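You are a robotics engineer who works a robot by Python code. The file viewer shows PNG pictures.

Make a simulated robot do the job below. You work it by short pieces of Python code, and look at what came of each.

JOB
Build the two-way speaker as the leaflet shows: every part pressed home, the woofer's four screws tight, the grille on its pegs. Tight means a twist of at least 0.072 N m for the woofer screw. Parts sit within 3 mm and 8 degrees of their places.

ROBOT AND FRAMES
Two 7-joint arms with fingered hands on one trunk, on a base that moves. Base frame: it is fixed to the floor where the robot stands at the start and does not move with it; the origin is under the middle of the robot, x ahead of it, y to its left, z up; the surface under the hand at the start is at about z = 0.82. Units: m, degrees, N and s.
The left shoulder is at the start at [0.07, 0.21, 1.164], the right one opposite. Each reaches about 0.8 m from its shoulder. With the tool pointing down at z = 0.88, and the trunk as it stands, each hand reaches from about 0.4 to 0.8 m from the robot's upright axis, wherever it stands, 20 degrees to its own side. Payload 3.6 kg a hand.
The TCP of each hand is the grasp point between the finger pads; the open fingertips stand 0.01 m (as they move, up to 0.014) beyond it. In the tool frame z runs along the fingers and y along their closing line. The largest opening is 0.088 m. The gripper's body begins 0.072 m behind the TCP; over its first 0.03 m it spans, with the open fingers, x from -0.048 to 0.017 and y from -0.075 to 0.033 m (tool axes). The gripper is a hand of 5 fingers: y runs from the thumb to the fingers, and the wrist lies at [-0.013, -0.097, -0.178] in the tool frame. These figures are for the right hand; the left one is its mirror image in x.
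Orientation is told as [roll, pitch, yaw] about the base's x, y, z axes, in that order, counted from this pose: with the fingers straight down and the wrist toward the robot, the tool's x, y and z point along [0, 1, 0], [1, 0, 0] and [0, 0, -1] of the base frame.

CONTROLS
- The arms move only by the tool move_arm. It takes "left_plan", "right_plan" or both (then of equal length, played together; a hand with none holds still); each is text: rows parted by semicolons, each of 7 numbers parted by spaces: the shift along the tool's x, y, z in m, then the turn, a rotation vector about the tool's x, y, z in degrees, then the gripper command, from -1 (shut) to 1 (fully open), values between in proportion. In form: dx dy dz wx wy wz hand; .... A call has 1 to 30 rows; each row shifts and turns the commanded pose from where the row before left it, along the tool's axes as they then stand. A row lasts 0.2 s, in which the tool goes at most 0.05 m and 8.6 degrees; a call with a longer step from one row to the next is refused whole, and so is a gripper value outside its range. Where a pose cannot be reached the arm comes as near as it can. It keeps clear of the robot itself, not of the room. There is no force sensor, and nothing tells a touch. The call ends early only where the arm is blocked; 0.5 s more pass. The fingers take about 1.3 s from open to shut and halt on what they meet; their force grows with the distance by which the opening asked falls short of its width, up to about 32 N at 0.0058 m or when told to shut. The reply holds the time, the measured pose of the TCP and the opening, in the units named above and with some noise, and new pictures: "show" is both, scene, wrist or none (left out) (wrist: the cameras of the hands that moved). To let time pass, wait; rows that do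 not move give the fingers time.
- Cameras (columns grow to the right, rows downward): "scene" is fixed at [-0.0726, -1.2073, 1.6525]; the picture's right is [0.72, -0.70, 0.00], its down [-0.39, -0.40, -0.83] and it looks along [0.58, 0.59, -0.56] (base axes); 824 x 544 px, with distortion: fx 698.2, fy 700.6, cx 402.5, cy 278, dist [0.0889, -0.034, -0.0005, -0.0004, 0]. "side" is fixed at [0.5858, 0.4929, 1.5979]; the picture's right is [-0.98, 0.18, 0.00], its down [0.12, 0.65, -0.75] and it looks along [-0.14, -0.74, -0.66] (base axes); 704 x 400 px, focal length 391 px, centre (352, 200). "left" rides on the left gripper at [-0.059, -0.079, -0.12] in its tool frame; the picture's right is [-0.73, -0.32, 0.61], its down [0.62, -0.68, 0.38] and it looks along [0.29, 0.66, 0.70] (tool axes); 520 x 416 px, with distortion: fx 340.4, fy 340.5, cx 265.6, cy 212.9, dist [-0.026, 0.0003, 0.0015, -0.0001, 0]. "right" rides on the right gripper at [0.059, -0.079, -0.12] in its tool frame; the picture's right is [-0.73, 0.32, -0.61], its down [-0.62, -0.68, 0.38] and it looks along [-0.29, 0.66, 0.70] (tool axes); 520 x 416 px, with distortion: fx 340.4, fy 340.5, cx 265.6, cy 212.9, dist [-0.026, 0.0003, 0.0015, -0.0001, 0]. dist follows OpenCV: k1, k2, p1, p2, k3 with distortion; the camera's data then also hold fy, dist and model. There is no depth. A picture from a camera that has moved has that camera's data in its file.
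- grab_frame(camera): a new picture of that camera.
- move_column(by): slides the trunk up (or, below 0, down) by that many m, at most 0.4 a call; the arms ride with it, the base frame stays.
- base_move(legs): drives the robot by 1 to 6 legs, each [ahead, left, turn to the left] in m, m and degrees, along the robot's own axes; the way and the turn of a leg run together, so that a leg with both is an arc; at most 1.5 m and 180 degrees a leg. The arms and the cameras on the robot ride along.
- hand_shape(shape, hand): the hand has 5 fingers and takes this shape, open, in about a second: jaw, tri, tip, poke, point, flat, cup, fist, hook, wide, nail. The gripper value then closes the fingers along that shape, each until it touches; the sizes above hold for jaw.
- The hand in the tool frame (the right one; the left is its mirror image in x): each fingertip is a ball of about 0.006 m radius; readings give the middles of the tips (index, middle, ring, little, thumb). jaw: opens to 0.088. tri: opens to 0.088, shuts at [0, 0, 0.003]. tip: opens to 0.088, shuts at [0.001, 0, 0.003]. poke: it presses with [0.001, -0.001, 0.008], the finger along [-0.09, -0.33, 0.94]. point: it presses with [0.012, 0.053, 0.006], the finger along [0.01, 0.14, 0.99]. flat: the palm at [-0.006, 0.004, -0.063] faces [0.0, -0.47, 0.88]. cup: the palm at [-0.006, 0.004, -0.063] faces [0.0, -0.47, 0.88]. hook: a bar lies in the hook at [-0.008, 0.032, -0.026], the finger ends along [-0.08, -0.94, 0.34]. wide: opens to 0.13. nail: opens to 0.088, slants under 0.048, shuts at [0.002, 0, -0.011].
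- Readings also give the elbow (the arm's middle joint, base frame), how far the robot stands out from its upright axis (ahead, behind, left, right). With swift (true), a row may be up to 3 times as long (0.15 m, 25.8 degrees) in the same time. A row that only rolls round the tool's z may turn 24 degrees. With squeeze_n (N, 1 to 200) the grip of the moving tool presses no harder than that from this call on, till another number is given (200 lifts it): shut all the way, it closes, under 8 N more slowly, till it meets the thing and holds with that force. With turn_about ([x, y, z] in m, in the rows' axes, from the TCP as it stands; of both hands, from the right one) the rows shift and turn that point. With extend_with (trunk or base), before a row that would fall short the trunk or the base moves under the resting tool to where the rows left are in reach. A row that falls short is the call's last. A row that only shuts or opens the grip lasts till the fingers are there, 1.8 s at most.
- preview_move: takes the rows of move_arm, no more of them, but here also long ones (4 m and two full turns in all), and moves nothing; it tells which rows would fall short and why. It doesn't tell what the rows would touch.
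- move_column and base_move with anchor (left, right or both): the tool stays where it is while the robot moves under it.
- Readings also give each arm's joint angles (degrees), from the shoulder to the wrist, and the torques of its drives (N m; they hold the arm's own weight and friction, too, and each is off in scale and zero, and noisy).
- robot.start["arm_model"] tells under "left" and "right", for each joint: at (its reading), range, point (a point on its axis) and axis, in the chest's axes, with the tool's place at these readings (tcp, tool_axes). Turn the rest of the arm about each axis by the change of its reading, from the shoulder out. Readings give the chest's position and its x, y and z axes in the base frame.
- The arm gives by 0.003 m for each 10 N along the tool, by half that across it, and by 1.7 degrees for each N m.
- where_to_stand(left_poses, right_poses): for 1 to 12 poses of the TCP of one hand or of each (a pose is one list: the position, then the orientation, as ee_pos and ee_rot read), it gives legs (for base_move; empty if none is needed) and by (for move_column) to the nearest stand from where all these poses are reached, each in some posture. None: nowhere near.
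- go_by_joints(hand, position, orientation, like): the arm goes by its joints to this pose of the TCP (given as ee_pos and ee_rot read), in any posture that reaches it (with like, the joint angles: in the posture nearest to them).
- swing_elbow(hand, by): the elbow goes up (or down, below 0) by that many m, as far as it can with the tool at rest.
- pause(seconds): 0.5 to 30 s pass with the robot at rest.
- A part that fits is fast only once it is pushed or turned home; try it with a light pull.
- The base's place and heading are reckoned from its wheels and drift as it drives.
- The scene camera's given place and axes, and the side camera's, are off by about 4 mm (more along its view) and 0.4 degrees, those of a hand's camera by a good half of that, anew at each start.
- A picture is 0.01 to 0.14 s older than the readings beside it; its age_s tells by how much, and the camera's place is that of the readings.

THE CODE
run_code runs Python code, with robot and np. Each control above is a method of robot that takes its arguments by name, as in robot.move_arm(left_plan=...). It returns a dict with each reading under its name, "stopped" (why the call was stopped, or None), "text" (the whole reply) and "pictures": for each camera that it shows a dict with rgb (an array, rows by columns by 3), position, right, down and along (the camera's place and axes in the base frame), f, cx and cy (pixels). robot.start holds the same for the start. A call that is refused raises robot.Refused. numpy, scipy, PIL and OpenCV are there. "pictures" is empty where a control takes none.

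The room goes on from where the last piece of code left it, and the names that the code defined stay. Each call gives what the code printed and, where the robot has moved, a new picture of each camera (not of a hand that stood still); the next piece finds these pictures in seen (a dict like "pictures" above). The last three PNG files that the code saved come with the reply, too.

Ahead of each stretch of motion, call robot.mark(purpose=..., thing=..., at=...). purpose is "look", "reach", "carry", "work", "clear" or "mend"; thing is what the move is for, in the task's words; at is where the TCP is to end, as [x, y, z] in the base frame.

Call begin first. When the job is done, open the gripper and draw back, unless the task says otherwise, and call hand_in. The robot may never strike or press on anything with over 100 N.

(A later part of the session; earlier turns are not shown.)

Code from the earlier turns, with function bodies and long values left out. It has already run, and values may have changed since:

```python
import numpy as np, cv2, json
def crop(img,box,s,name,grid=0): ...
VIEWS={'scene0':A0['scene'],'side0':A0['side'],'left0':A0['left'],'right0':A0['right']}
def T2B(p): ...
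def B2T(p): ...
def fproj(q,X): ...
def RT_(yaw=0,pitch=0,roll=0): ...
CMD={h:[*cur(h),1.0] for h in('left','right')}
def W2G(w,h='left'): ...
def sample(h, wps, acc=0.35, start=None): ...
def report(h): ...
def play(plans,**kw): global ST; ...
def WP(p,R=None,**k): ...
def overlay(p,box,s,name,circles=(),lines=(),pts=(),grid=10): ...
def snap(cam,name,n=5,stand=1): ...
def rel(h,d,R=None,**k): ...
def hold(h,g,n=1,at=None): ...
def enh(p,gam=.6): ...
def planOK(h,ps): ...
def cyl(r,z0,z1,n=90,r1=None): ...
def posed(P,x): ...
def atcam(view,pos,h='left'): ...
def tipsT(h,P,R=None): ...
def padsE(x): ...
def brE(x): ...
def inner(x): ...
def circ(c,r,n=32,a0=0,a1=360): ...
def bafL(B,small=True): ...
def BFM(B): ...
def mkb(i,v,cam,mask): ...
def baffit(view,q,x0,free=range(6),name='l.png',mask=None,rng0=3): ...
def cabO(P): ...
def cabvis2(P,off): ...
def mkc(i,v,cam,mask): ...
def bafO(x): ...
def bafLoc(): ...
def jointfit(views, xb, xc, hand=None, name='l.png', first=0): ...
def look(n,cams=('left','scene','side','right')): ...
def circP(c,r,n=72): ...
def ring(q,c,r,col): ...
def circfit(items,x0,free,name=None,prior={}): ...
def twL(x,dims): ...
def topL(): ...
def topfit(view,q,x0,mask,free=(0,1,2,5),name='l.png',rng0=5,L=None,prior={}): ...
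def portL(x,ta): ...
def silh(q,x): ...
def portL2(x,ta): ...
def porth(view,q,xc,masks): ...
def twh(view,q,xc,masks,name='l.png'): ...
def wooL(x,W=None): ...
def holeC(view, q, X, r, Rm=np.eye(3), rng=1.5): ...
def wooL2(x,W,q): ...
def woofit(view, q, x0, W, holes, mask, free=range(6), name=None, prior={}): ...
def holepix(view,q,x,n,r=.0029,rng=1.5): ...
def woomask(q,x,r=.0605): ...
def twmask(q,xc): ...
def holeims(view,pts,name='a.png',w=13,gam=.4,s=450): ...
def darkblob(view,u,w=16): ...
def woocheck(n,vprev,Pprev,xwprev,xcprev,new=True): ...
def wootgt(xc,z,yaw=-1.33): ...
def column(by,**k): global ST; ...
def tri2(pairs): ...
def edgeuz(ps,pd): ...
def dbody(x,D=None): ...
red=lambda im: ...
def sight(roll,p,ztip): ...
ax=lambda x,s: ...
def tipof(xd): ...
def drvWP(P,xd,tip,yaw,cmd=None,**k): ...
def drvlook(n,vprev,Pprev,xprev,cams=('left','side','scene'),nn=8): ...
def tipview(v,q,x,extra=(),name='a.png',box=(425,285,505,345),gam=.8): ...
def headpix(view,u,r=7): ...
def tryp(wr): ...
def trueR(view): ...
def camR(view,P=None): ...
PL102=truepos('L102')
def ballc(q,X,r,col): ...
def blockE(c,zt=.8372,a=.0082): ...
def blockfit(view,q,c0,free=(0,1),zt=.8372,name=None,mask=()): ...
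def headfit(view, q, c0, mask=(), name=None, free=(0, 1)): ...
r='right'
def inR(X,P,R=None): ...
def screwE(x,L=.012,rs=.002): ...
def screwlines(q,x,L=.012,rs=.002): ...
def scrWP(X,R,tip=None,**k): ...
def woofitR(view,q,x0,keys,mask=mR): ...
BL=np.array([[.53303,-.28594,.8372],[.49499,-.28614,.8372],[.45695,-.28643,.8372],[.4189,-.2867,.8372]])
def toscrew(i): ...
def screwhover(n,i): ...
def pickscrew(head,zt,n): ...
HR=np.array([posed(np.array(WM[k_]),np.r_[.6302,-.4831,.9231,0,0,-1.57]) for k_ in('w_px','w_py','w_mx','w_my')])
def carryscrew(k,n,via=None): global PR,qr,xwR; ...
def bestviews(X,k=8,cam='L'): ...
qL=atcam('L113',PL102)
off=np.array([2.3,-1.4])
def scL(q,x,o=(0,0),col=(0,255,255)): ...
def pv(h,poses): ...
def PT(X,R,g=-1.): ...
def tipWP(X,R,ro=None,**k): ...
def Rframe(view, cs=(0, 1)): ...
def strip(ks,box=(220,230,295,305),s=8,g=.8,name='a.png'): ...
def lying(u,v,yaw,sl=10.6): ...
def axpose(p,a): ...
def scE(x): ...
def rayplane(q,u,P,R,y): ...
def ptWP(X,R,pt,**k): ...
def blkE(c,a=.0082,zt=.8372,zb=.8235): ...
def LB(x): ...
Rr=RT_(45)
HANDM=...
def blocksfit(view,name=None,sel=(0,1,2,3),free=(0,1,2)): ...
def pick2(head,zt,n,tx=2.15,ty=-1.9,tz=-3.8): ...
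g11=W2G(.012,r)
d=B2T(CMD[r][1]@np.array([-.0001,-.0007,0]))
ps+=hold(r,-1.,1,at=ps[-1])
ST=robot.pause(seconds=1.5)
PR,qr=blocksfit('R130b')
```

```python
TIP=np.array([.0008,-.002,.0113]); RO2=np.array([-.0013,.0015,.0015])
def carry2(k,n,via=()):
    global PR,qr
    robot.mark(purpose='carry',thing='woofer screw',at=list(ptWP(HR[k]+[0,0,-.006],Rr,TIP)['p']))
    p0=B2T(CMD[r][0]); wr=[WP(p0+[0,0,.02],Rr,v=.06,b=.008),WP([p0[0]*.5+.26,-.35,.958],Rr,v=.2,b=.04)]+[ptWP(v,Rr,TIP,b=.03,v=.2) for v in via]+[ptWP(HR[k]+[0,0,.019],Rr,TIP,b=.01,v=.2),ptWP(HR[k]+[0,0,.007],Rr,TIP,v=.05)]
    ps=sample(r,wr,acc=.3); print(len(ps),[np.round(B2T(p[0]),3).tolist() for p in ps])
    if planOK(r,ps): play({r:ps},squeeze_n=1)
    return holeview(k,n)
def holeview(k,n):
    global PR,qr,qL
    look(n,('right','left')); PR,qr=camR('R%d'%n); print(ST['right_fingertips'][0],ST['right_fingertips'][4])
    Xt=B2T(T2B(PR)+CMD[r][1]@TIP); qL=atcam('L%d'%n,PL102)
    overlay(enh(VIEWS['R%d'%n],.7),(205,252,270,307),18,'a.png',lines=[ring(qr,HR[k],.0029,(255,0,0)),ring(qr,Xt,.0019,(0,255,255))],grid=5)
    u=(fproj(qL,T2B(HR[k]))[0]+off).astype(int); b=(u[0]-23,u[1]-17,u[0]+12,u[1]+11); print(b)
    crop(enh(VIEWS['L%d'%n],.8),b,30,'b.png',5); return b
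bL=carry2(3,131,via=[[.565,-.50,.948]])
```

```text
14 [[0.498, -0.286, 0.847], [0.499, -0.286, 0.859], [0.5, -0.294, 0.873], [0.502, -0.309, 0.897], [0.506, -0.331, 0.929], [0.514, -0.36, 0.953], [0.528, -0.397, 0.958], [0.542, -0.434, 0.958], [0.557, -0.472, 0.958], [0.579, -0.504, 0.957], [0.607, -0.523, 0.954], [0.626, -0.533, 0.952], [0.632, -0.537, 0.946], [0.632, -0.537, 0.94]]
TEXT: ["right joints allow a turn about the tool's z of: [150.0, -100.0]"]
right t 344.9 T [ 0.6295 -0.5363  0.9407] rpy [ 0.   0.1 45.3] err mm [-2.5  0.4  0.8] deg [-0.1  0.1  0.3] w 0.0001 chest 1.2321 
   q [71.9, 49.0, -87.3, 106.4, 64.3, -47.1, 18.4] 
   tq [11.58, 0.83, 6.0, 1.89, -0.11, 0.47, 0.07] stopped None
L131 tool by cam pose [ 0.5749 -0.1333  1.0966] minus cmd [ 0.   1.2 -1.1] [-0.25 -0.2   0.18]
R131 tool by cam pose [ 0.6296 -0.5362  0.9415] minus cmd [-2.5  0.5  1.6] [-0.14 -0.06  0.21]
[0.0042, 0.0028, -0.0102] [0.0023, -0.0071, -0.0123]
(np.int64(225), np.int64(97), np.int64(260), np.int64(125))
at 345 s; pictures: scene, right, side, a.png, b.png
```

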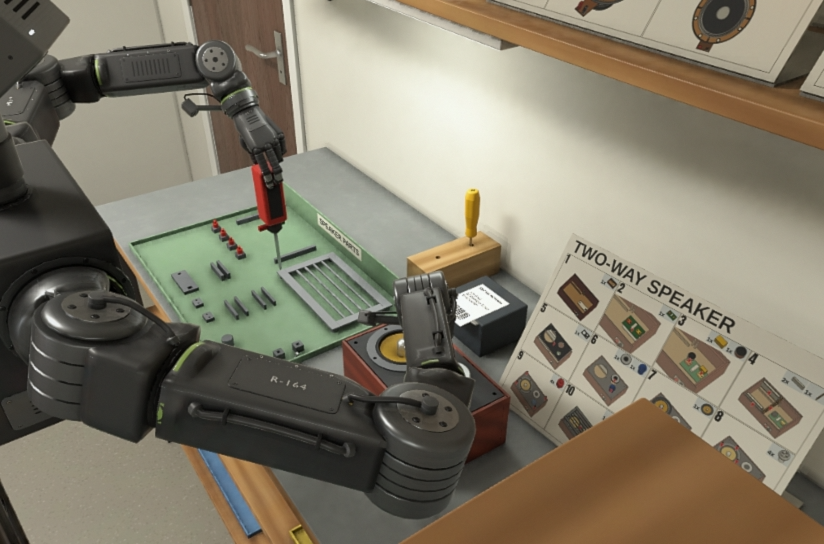

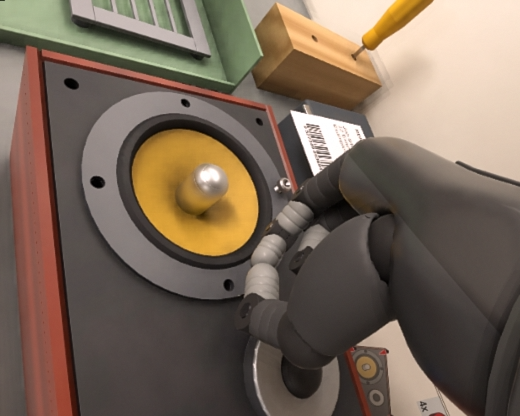

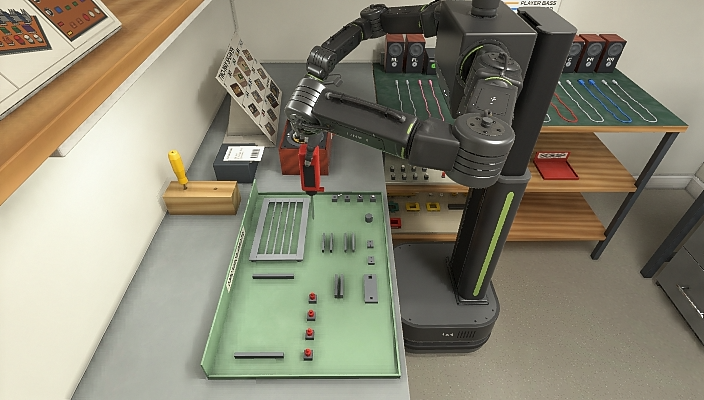

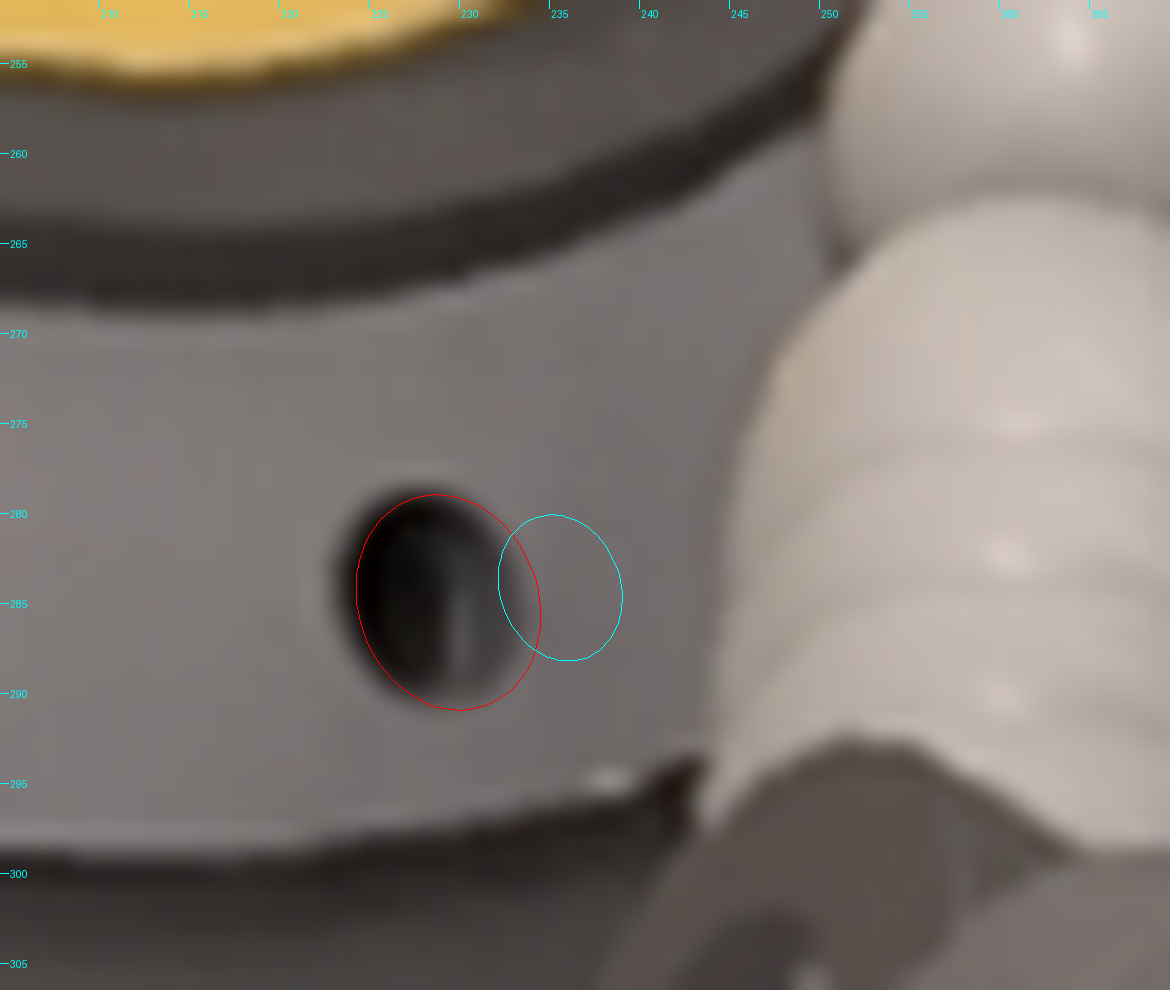

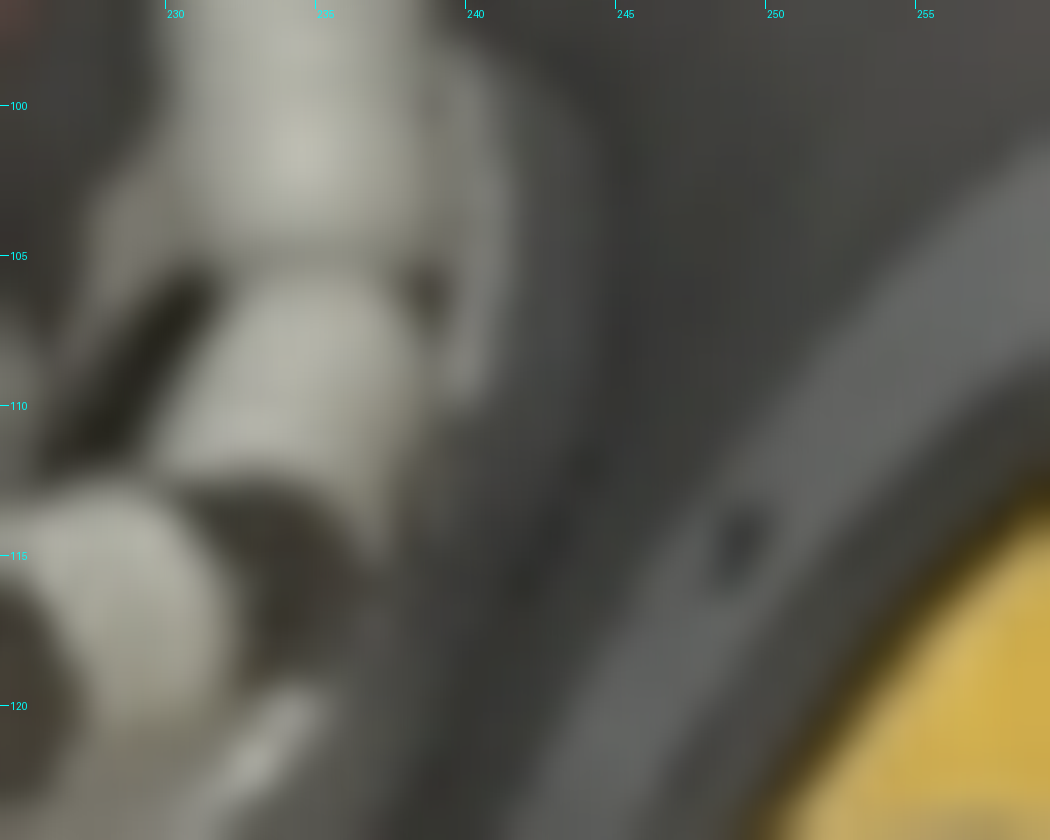

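```python
look(131); 
crop(enh(VIEWS['L131'],.7),(190,0,520,260),4.6,'a.png',20); crop(enh(VIEWS['R131'],.6),(0,0,520,416),3,'b.png',20)
crop(VIEWS['D131'],(270,110,400,230),10,'c.png',10)
```

```text
L131 tool by cam pose [ 0.5749 -0.1333  1.0966] minus cmd [ 0.   1.2 -1.1] [-0.25 -0.2   0.18]
R131 tool by cam pose [ 0.6296 -0.5362  0.9415] minus cmd [-2.5  0.5  1.6] [-0.14 -0.06  0.21]
at 345 s; pictures: a.png, b.png, c.png
```

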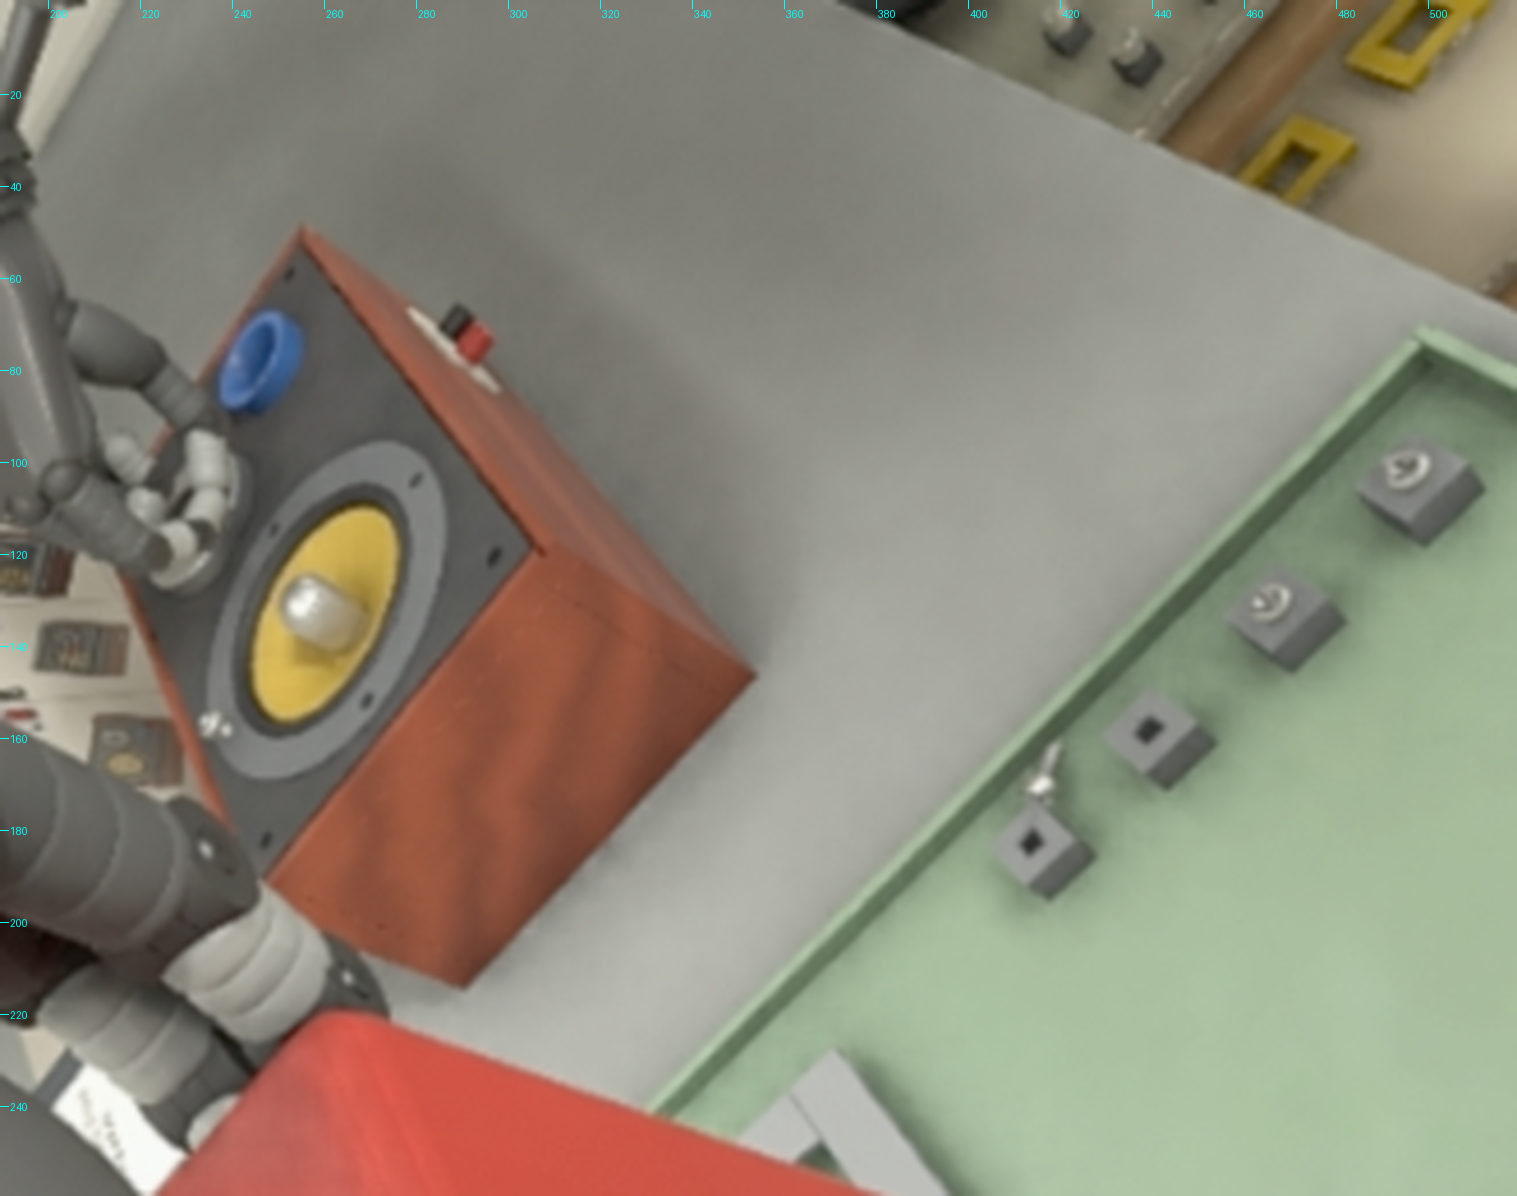

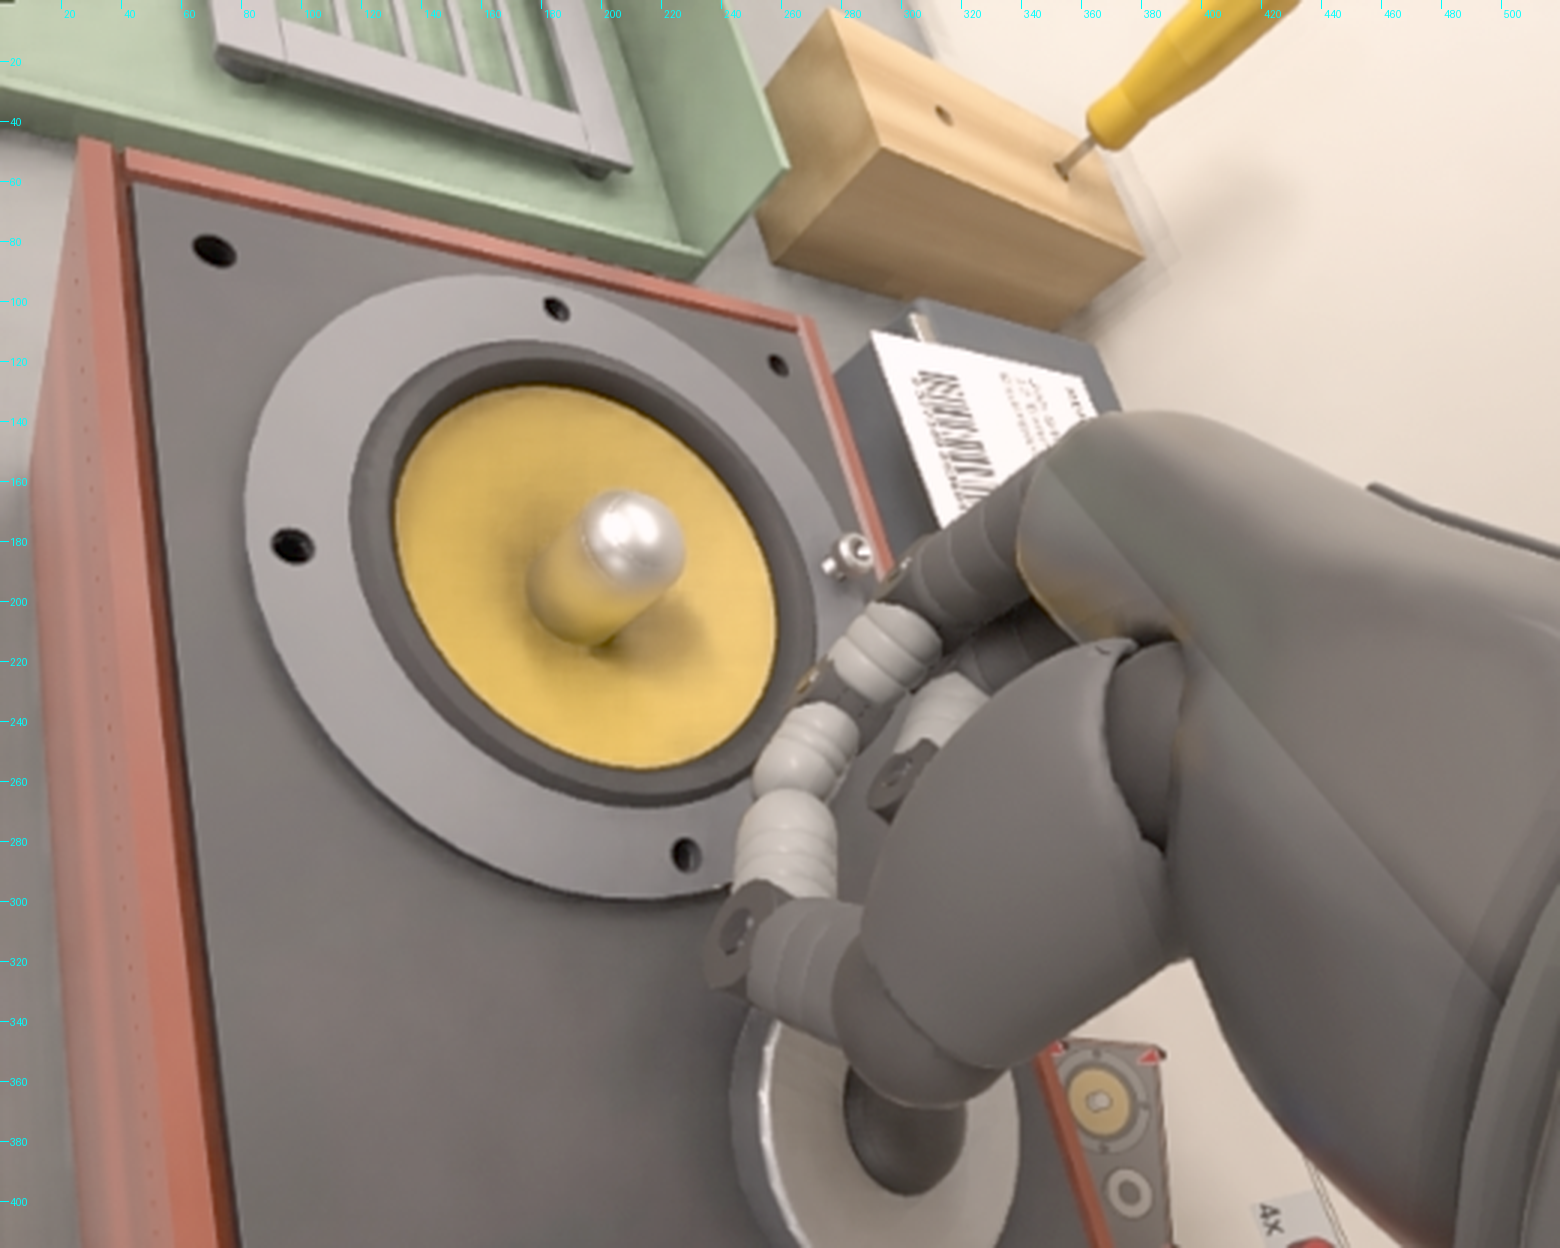

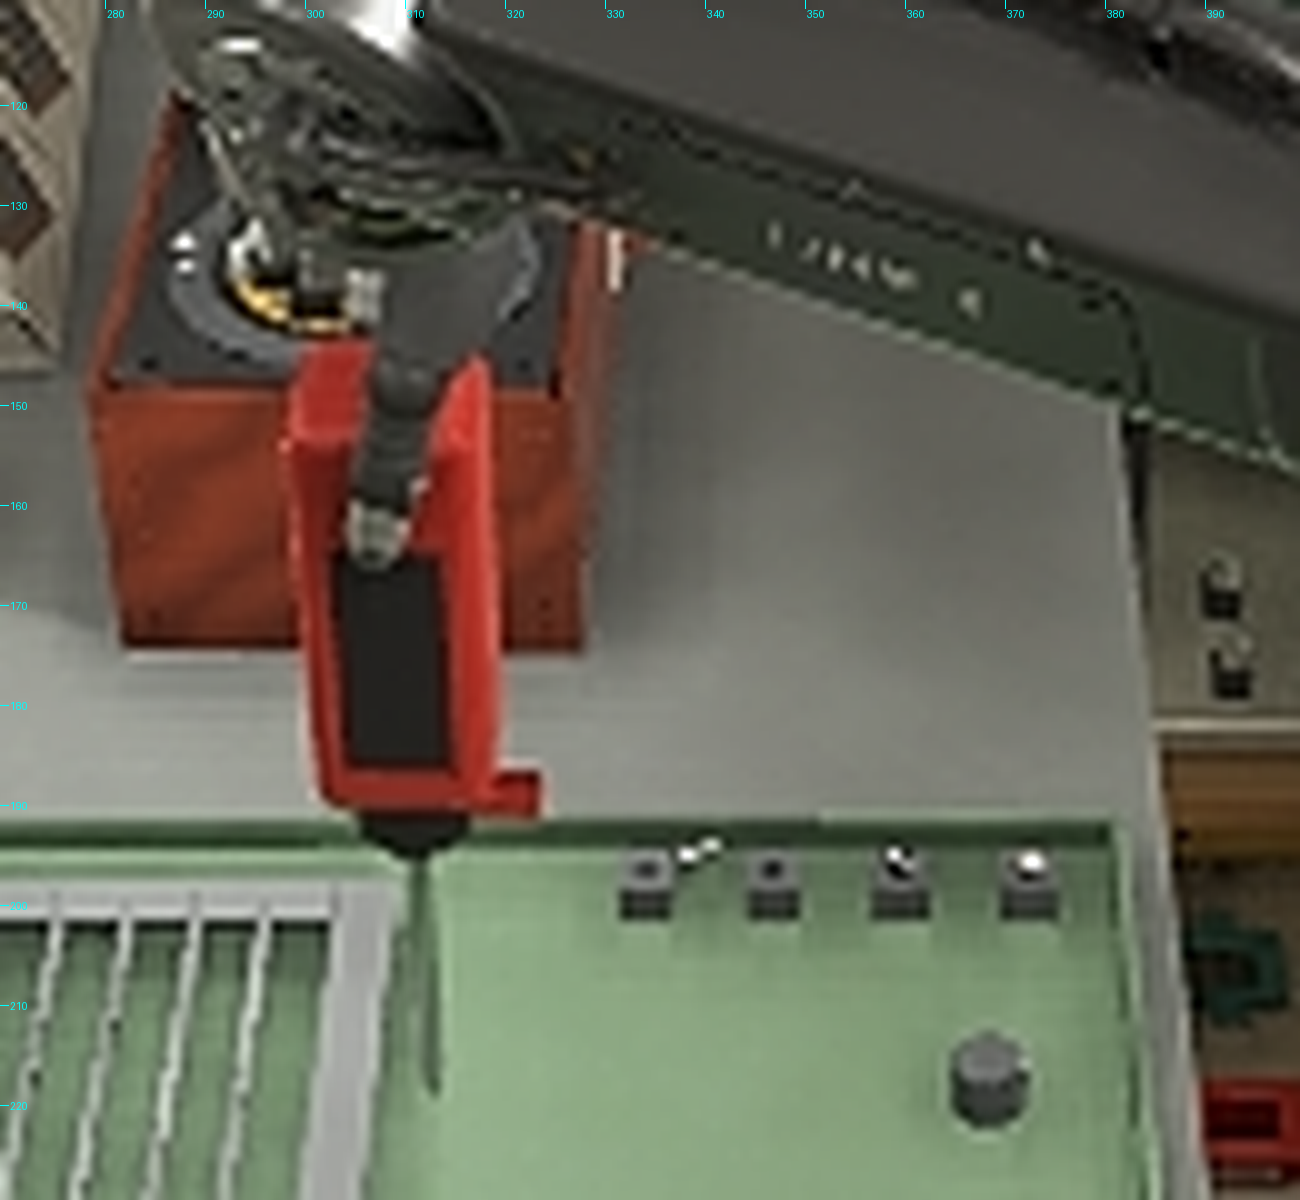

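```python
robot.mark(purpose='reach',thing='woofer screw',at=list(T2B(BL[2]+[0,0,.009])))
wr=[rel(r,[-.004,0,.016],v=.1,b=.008),WP([.54,-.43,.955],RT_(52),b=.04),WP([.497,-.325,.885],RT_(62))]
ps=sample(r,wr); print(len(ps),[np.round(B2T(p[0]),3).tolist() for p in ps])
if planOK(r,ps): play({r:ps},squeeze_n=5)
ST=robot.hand_shape(shape='tip',hand='right'); CMD[r][2]=1.; report(r); print(ST['right_fingertips'])
look(132,('right','left'))
crop(enh(VIEWS['R132'],.7),(0,0,520,416),2.6,'a.png'); crop(enh(VIEWS['L132'],.8),(395,145,455,200),18,'b.png',5)
```

```text
10 [[0.63, -0.537, 0.946], [0.621, -0.528, 0.956], [0.601, -0.503, 0.956], [0.574, -0.471, 0.955], [0.548, -0.438, 0.952], [0.529, -0.404, 0.937], [0.516, -0.371, 0.916], [0.505, -0.345, 0.899], [0.499, -0.33, 0.888], [0.497, -0.325, 0.885]]
TEXT: ["right joints allow a turn about the tool's z of: [100.0, -130.0]"]
right t 347.3 T [ 0.4943 -0.3233  0.885 ] rpy [-0.1  0.3 62. ] err mm [-2.7  1.7  0. ] deg [-0.3  0.1  0. ] w 0.0001 chest 1.2328 
   q [63.0, 19.2, -93.9, 109.5, 40.0, -56.0, 37.8] 
   tq [11.6, -1.51, 5.57, 2.6, -0.15, 0.44, 0.0] stopped None
right t 348.2 T [ 0.4946 -0.3234  0.885 ] rpy [-0.1  0.3 62. ] err mm [-2.4  1.6  0. ] deg [-0.3  0.1  0. ] w 0.0803 chest 1.2328 
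   q [63.0, 19.3, -93.9, 109.5, 40.0, -55.9, 37.8] 
   tq [11.29, -0.65, 5.64, 2.71, -0.19, 0.39, 0.02] stopped None
[[-0.0003, 0.0479, 0.0024], [-0.0074, -0.0028, -0.0397], [-0.0206, -0.0051, -0.0495], [-0.0302, -0.0078, -0.0534], [-0.0001, -0.0469, 0.0018]]
L132 tool by cam pose [ 0.5749 -0.1329  1.0965] minus cmd [ 0.   1.7 -1.2] [-0.28 -0.18  0.19]
R132 tool by cam pose [ 0.4943 -0.3231  0.8866] minus cmd [-2.7  1.9  1.6] [-0.15  0.11 -0.03]
at 349 s; pictures: scene, right, side, a.png, b.png
```

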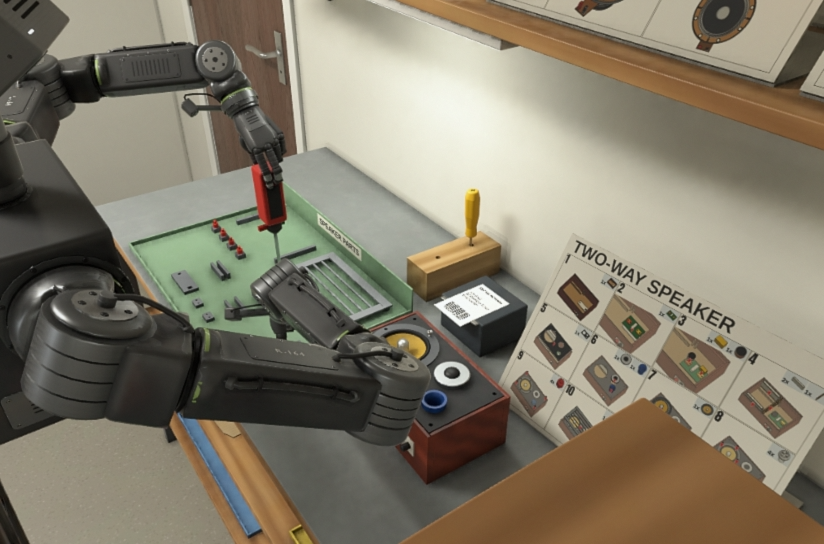

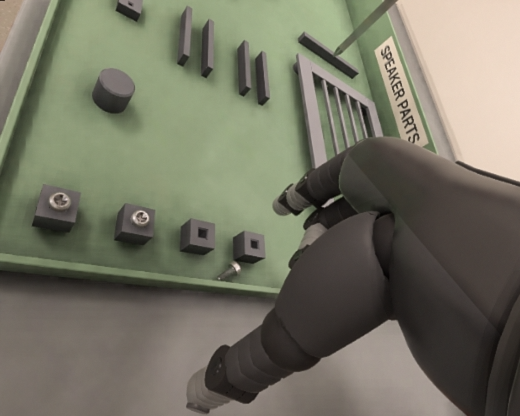

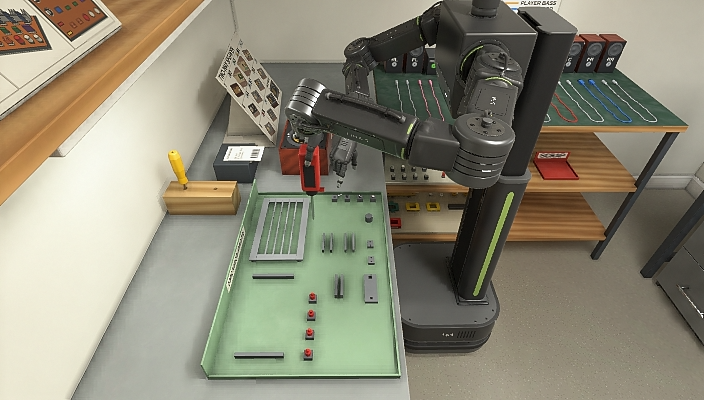

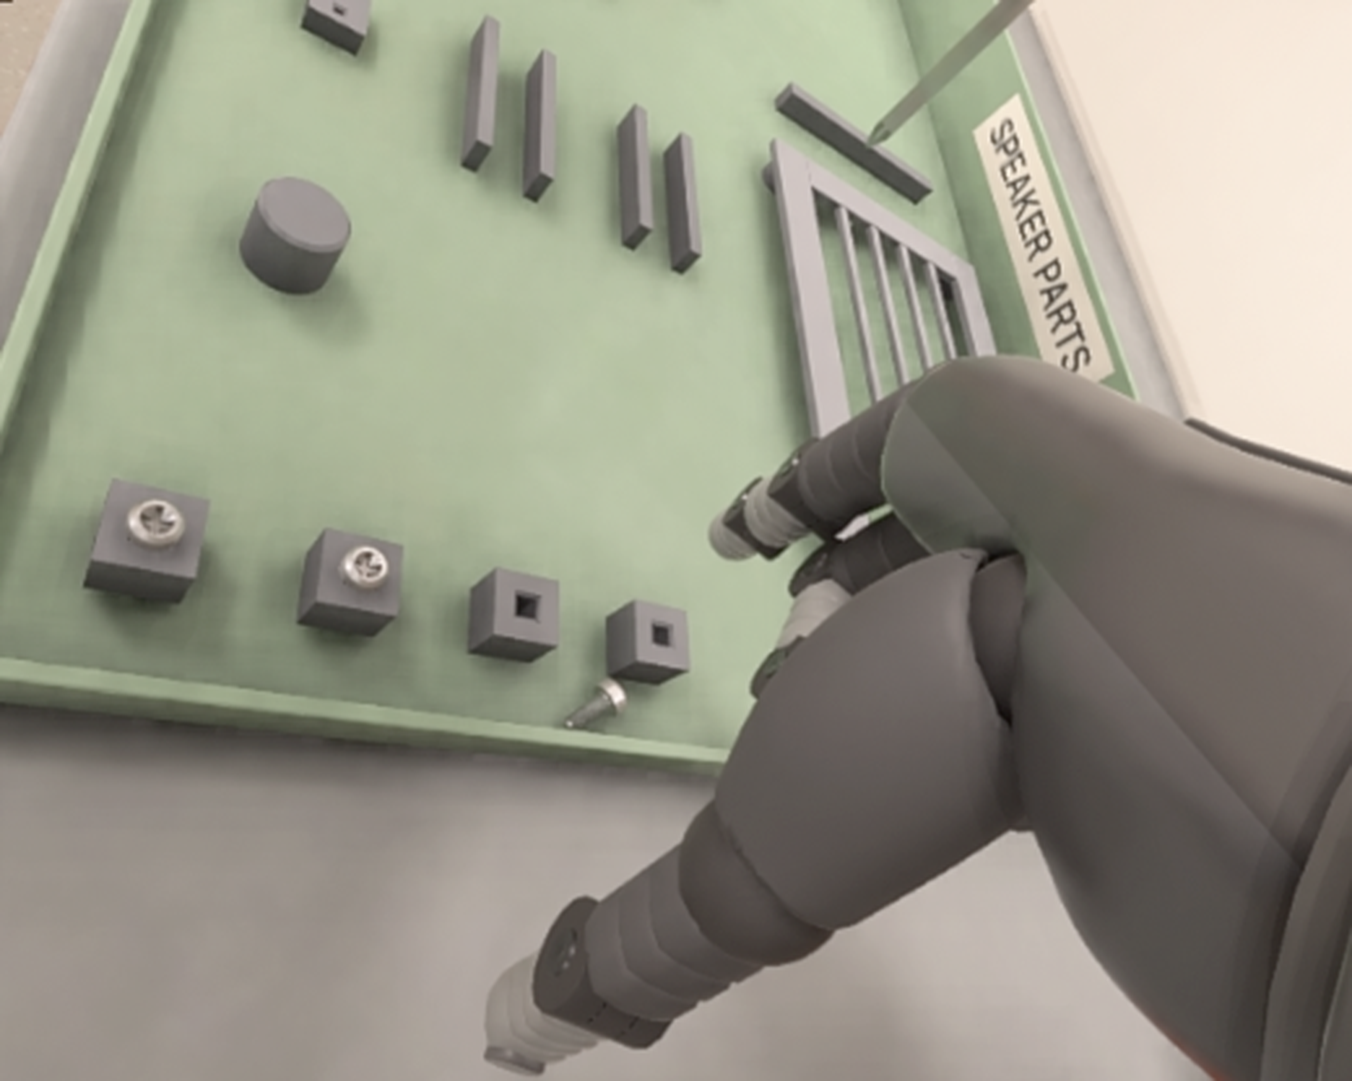

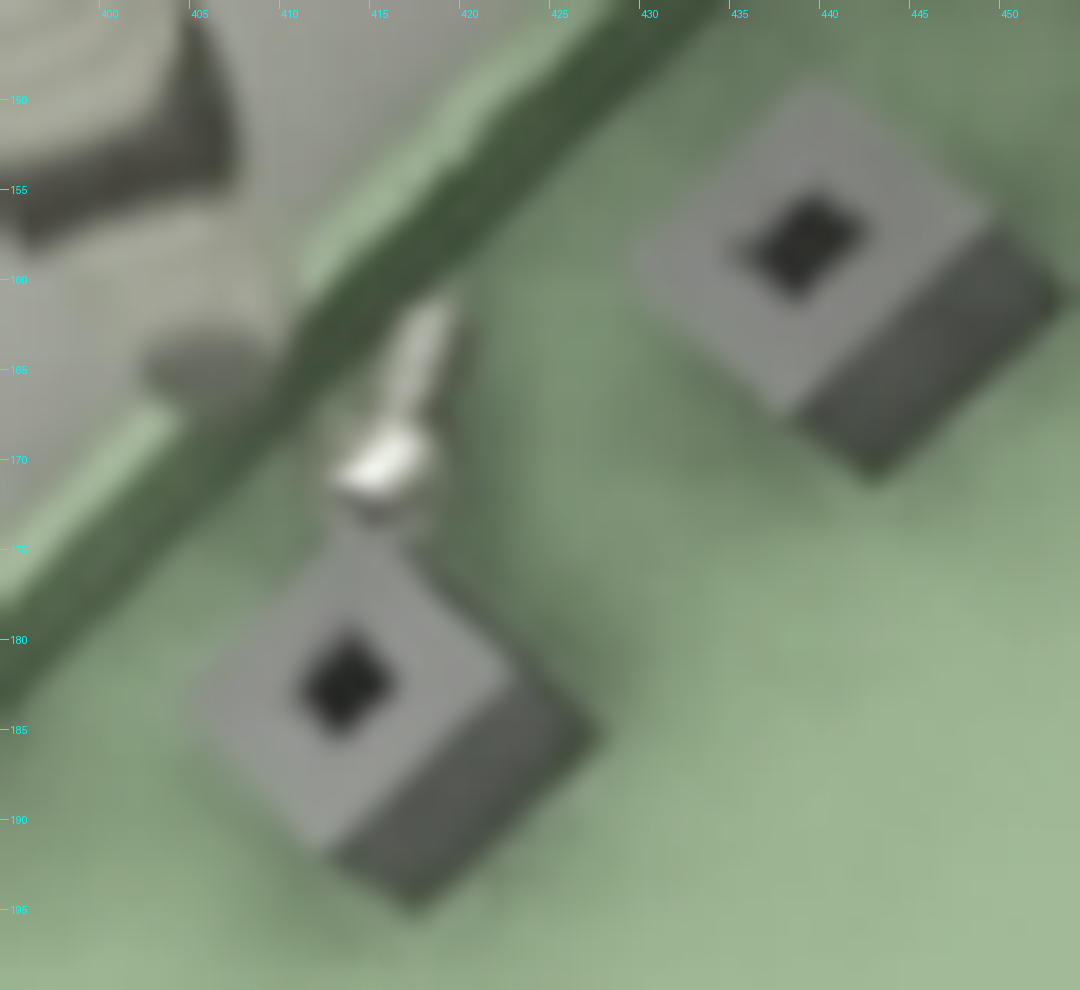

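```python
HANDM0=HANDM.copy(); HANDM=np.array([(185,416),(185,380),(215,345),(262,315),(275,285),(288,260),(270,205),(305,168),(355,135),(420,138),(520,170),(520,416)],float)
PR,qr=blocksfit('R132'); qL=atcam('L132',PL102)
crop(enh(VIEWS['R132'],.7),(205,245,260,290),20,'c.png',5)
qr132,PR132=qr,PR
TBt=np.array([.001,0,.003]); R9=RT_(90); RO2=np.array([-.002,.0014,.0008])
g15=W2G(.015,r)
ps=sample(r,[ptWP(BL[2]+[0,0,.03],RT_(88),TBt,g=W2G(.02,r),b=.012),ptWP(BL[2]+[0,0,.0095],R9,TBt,g=g15,v=.05)]); print(len(ps))
if planOK(r,ps): play({r:ps},squeeze_n=5)
look(133,('right','left')); print(ST['right_fingertips'])
crop(enh(VIEWS['R133'],.7),(0,0,520,416),2.6,'a.png'); crop(enh(VIEWS['L133'],.8),(430,80,510,160),12,'b.png',5)
```

```text
edgefit [-0.52  1.46  0.06] n 591 med 0.13 sd [0.1  0.13 0.27]
9
TEXT: ["right joints allow a turn about the tool's z of: [60.0, -100.0]"]
right t 353.9 T [ 0.4565 -0.2866  0.8504] rpy [-0.1  0.2 90. ] err mm [-3.4  1.2  1.5] deg [-0.2 -0.1  0. ] w 0.0162 chest 1.2325 
   q [66.7, 11.5, -102.7, 98.7, 60.8, -40.7, 4.9] 
   tq [11.14, -1.67, 5.53, 2.43, -0.05, 0.42, 0.07] stopped None
L133 tool by cam pose [ 0.5749 -0.133   1.0965] minus cmd [ 0.   1.6 -1.2] [-0.27 -0.2   0.18]
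R133 tool by cam pose [ 0.4593 -0.2864  0.8501] minus cmd [-0.6  1.5  1.2] [-0.23 -0.23  0.08]
[[-0.0003, 0.0119, 0.0023], [-0.0074, -0.0028, -0.0397], [-0.0218, -0.0061, -0.0473], [-0.031, -0.0076, -0.0524], [-0.0003, -0.0143, 0.0016]]
at 354 s; pictures: scene, right, side, c.png, a.png, b.png
```

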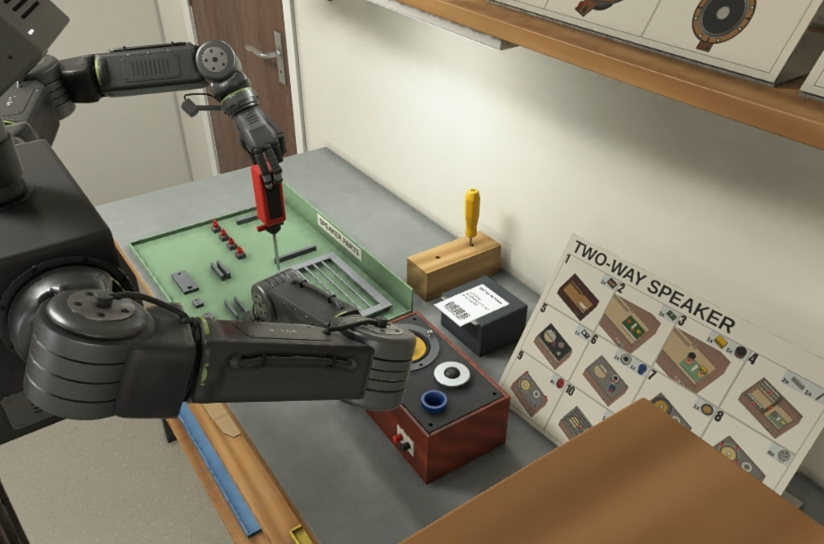

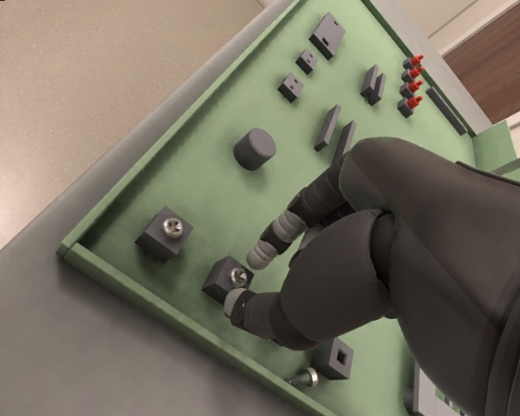

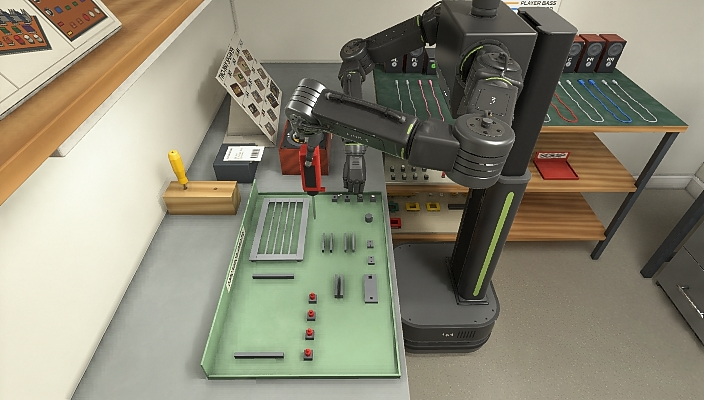

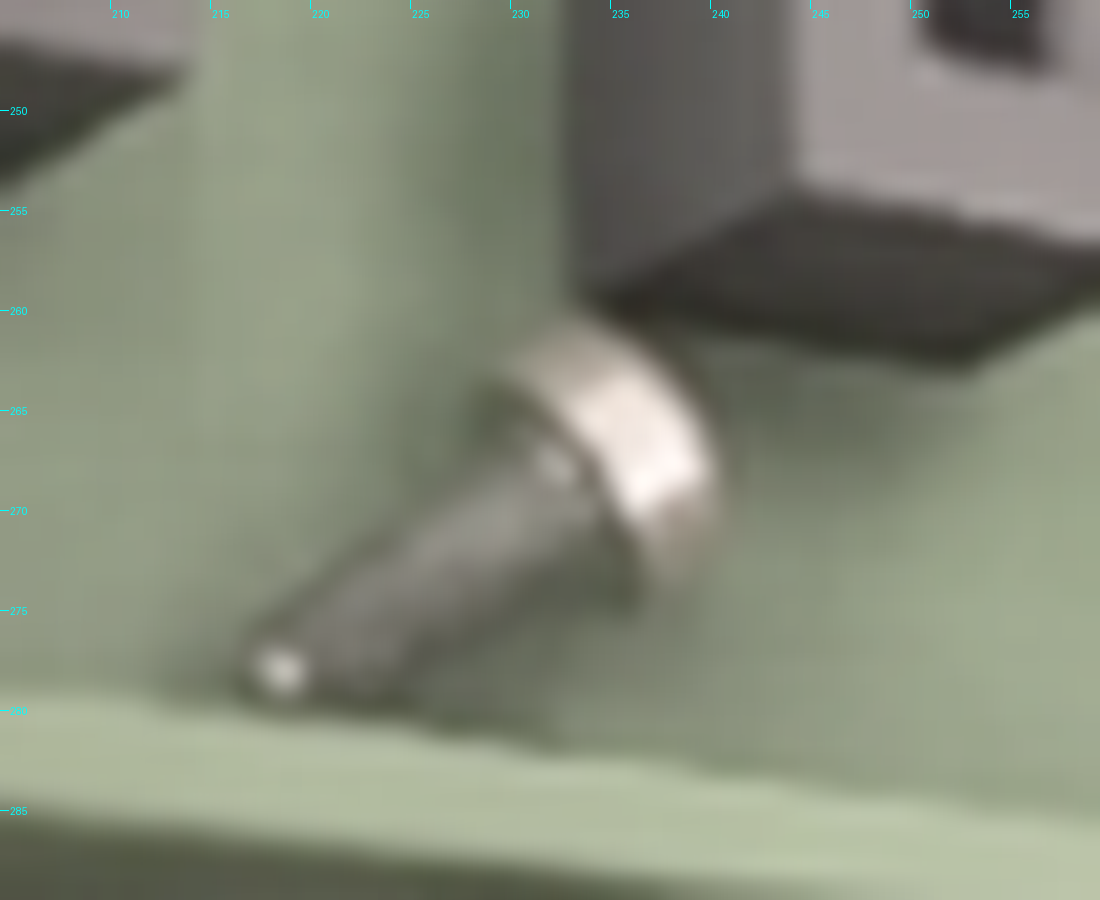

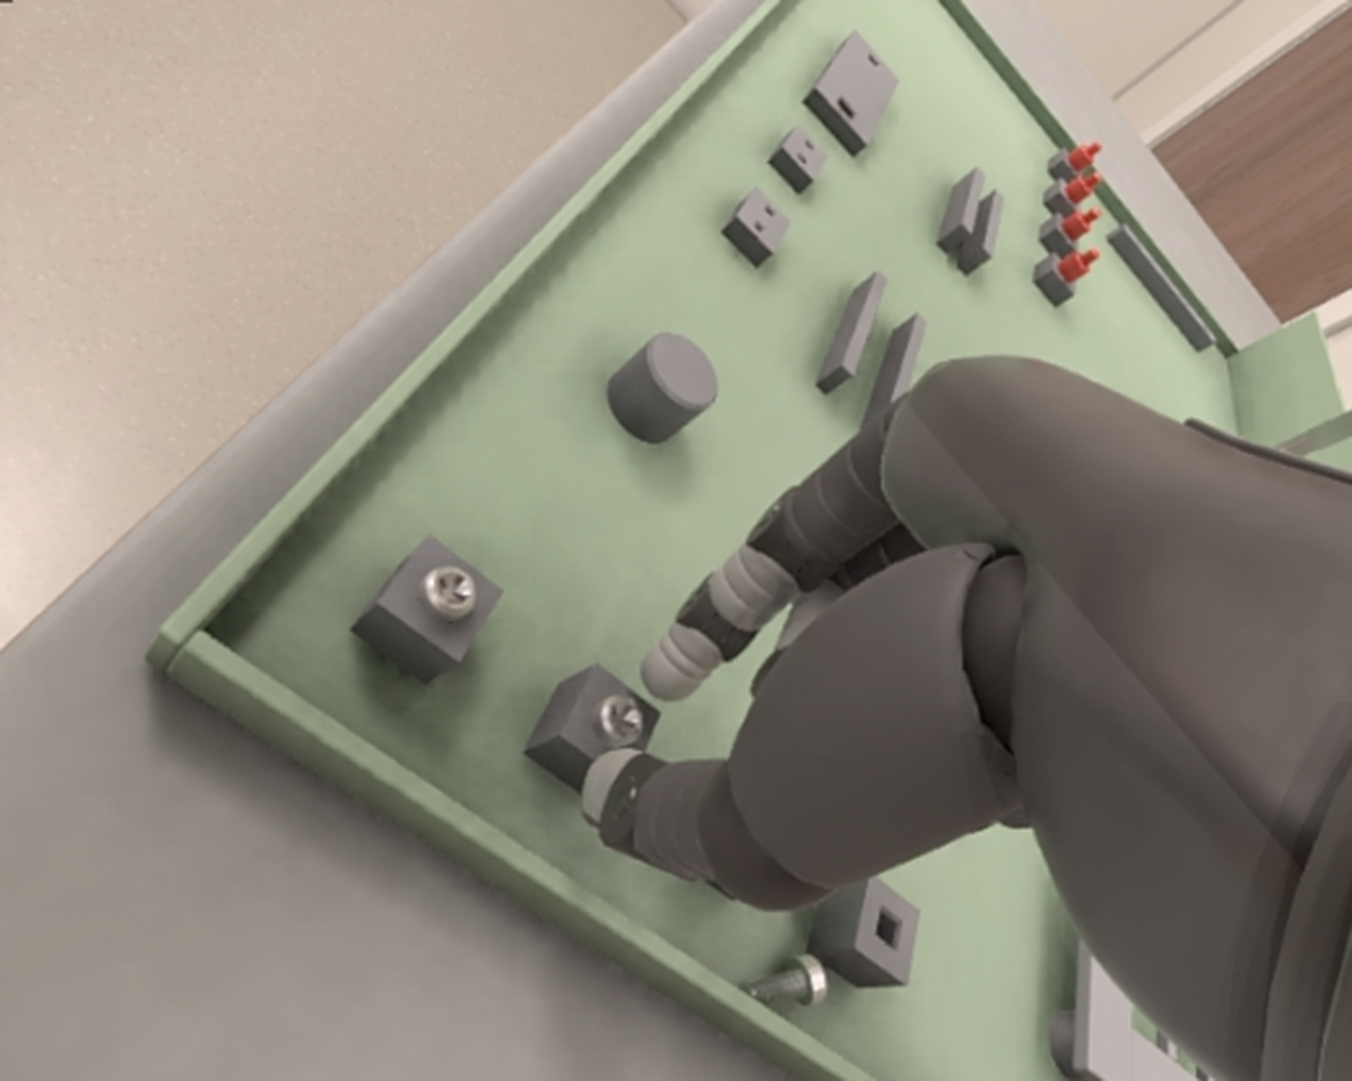

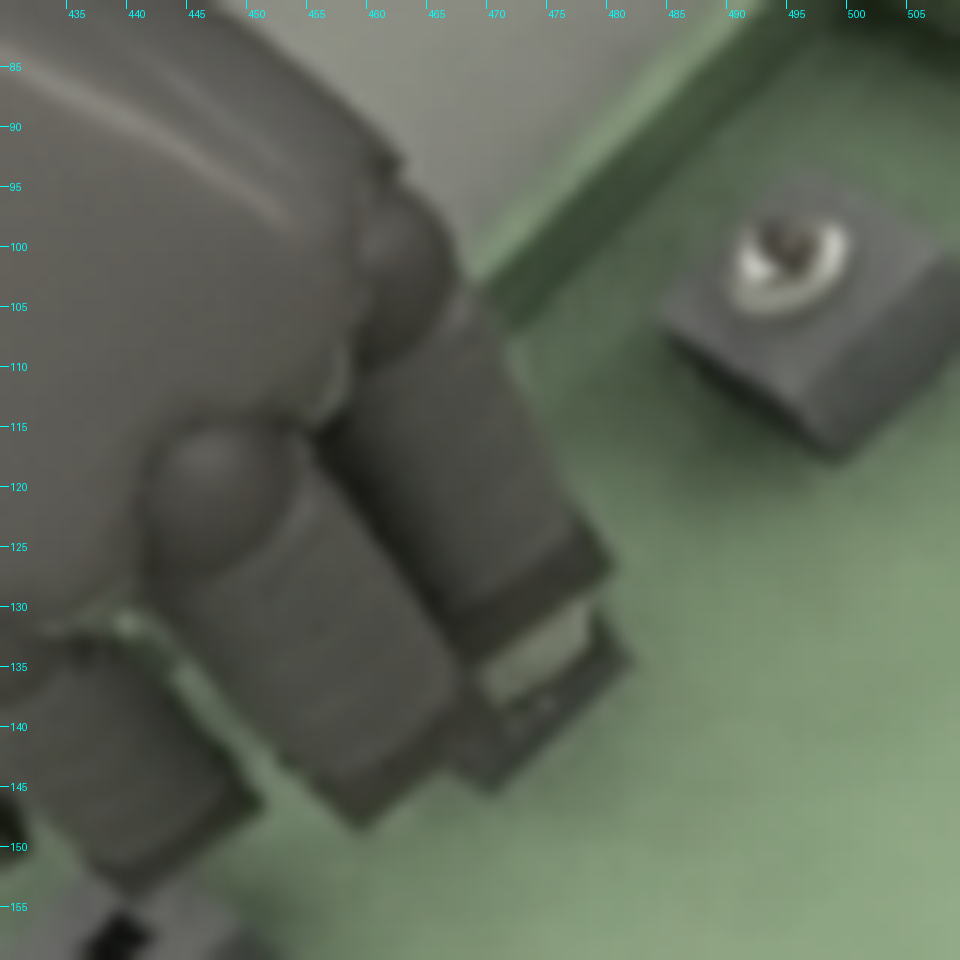

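```python
HANDM=np.array([(222,310),(226,290),(240,286),(252,284),(244,256),(262,228),(305,185),(355,135),(420,138),(520,170),(520,416),(400,416),(380,322),(350,325),(312,352),(270,348),(232,328)],float)
PR,qr=blocksfit('R133',name='c.png'); print(inR(BL[2],PR),(PR-B2T(CMD[r][0]))*1000); tp=tipsT(r,PR); qr133,PR133=qr,PR
def scE(x): return [posed(cyl(.0025,0,-.0115,24),x),posed(cyl(.0019,-.012,-.012,24),x),posed(cyl(.00475,0,.0032,24),x),posed(cyl(.0037,.0043,.0043,24),x)]
overlay(enh(VIEWS['R133'],.7),(200,235,290,325),12,'a.png',lines=scL(qr,np.r_[BL[2],0,0,0])[2:]+[ballc(qr,tp[j],.006,(255,255,0)) for j in(0,4)],grid=5)
```

```text
edgefit [-0.84  1.25  0.4 ] n 347 med 0.18 sd [0.1  0.16 0.25]
[ 1.7999  1.3226 12.6603] [-1.2001  0.0774  0.9603]
at 354 s; pictures: c.png, a.png
```

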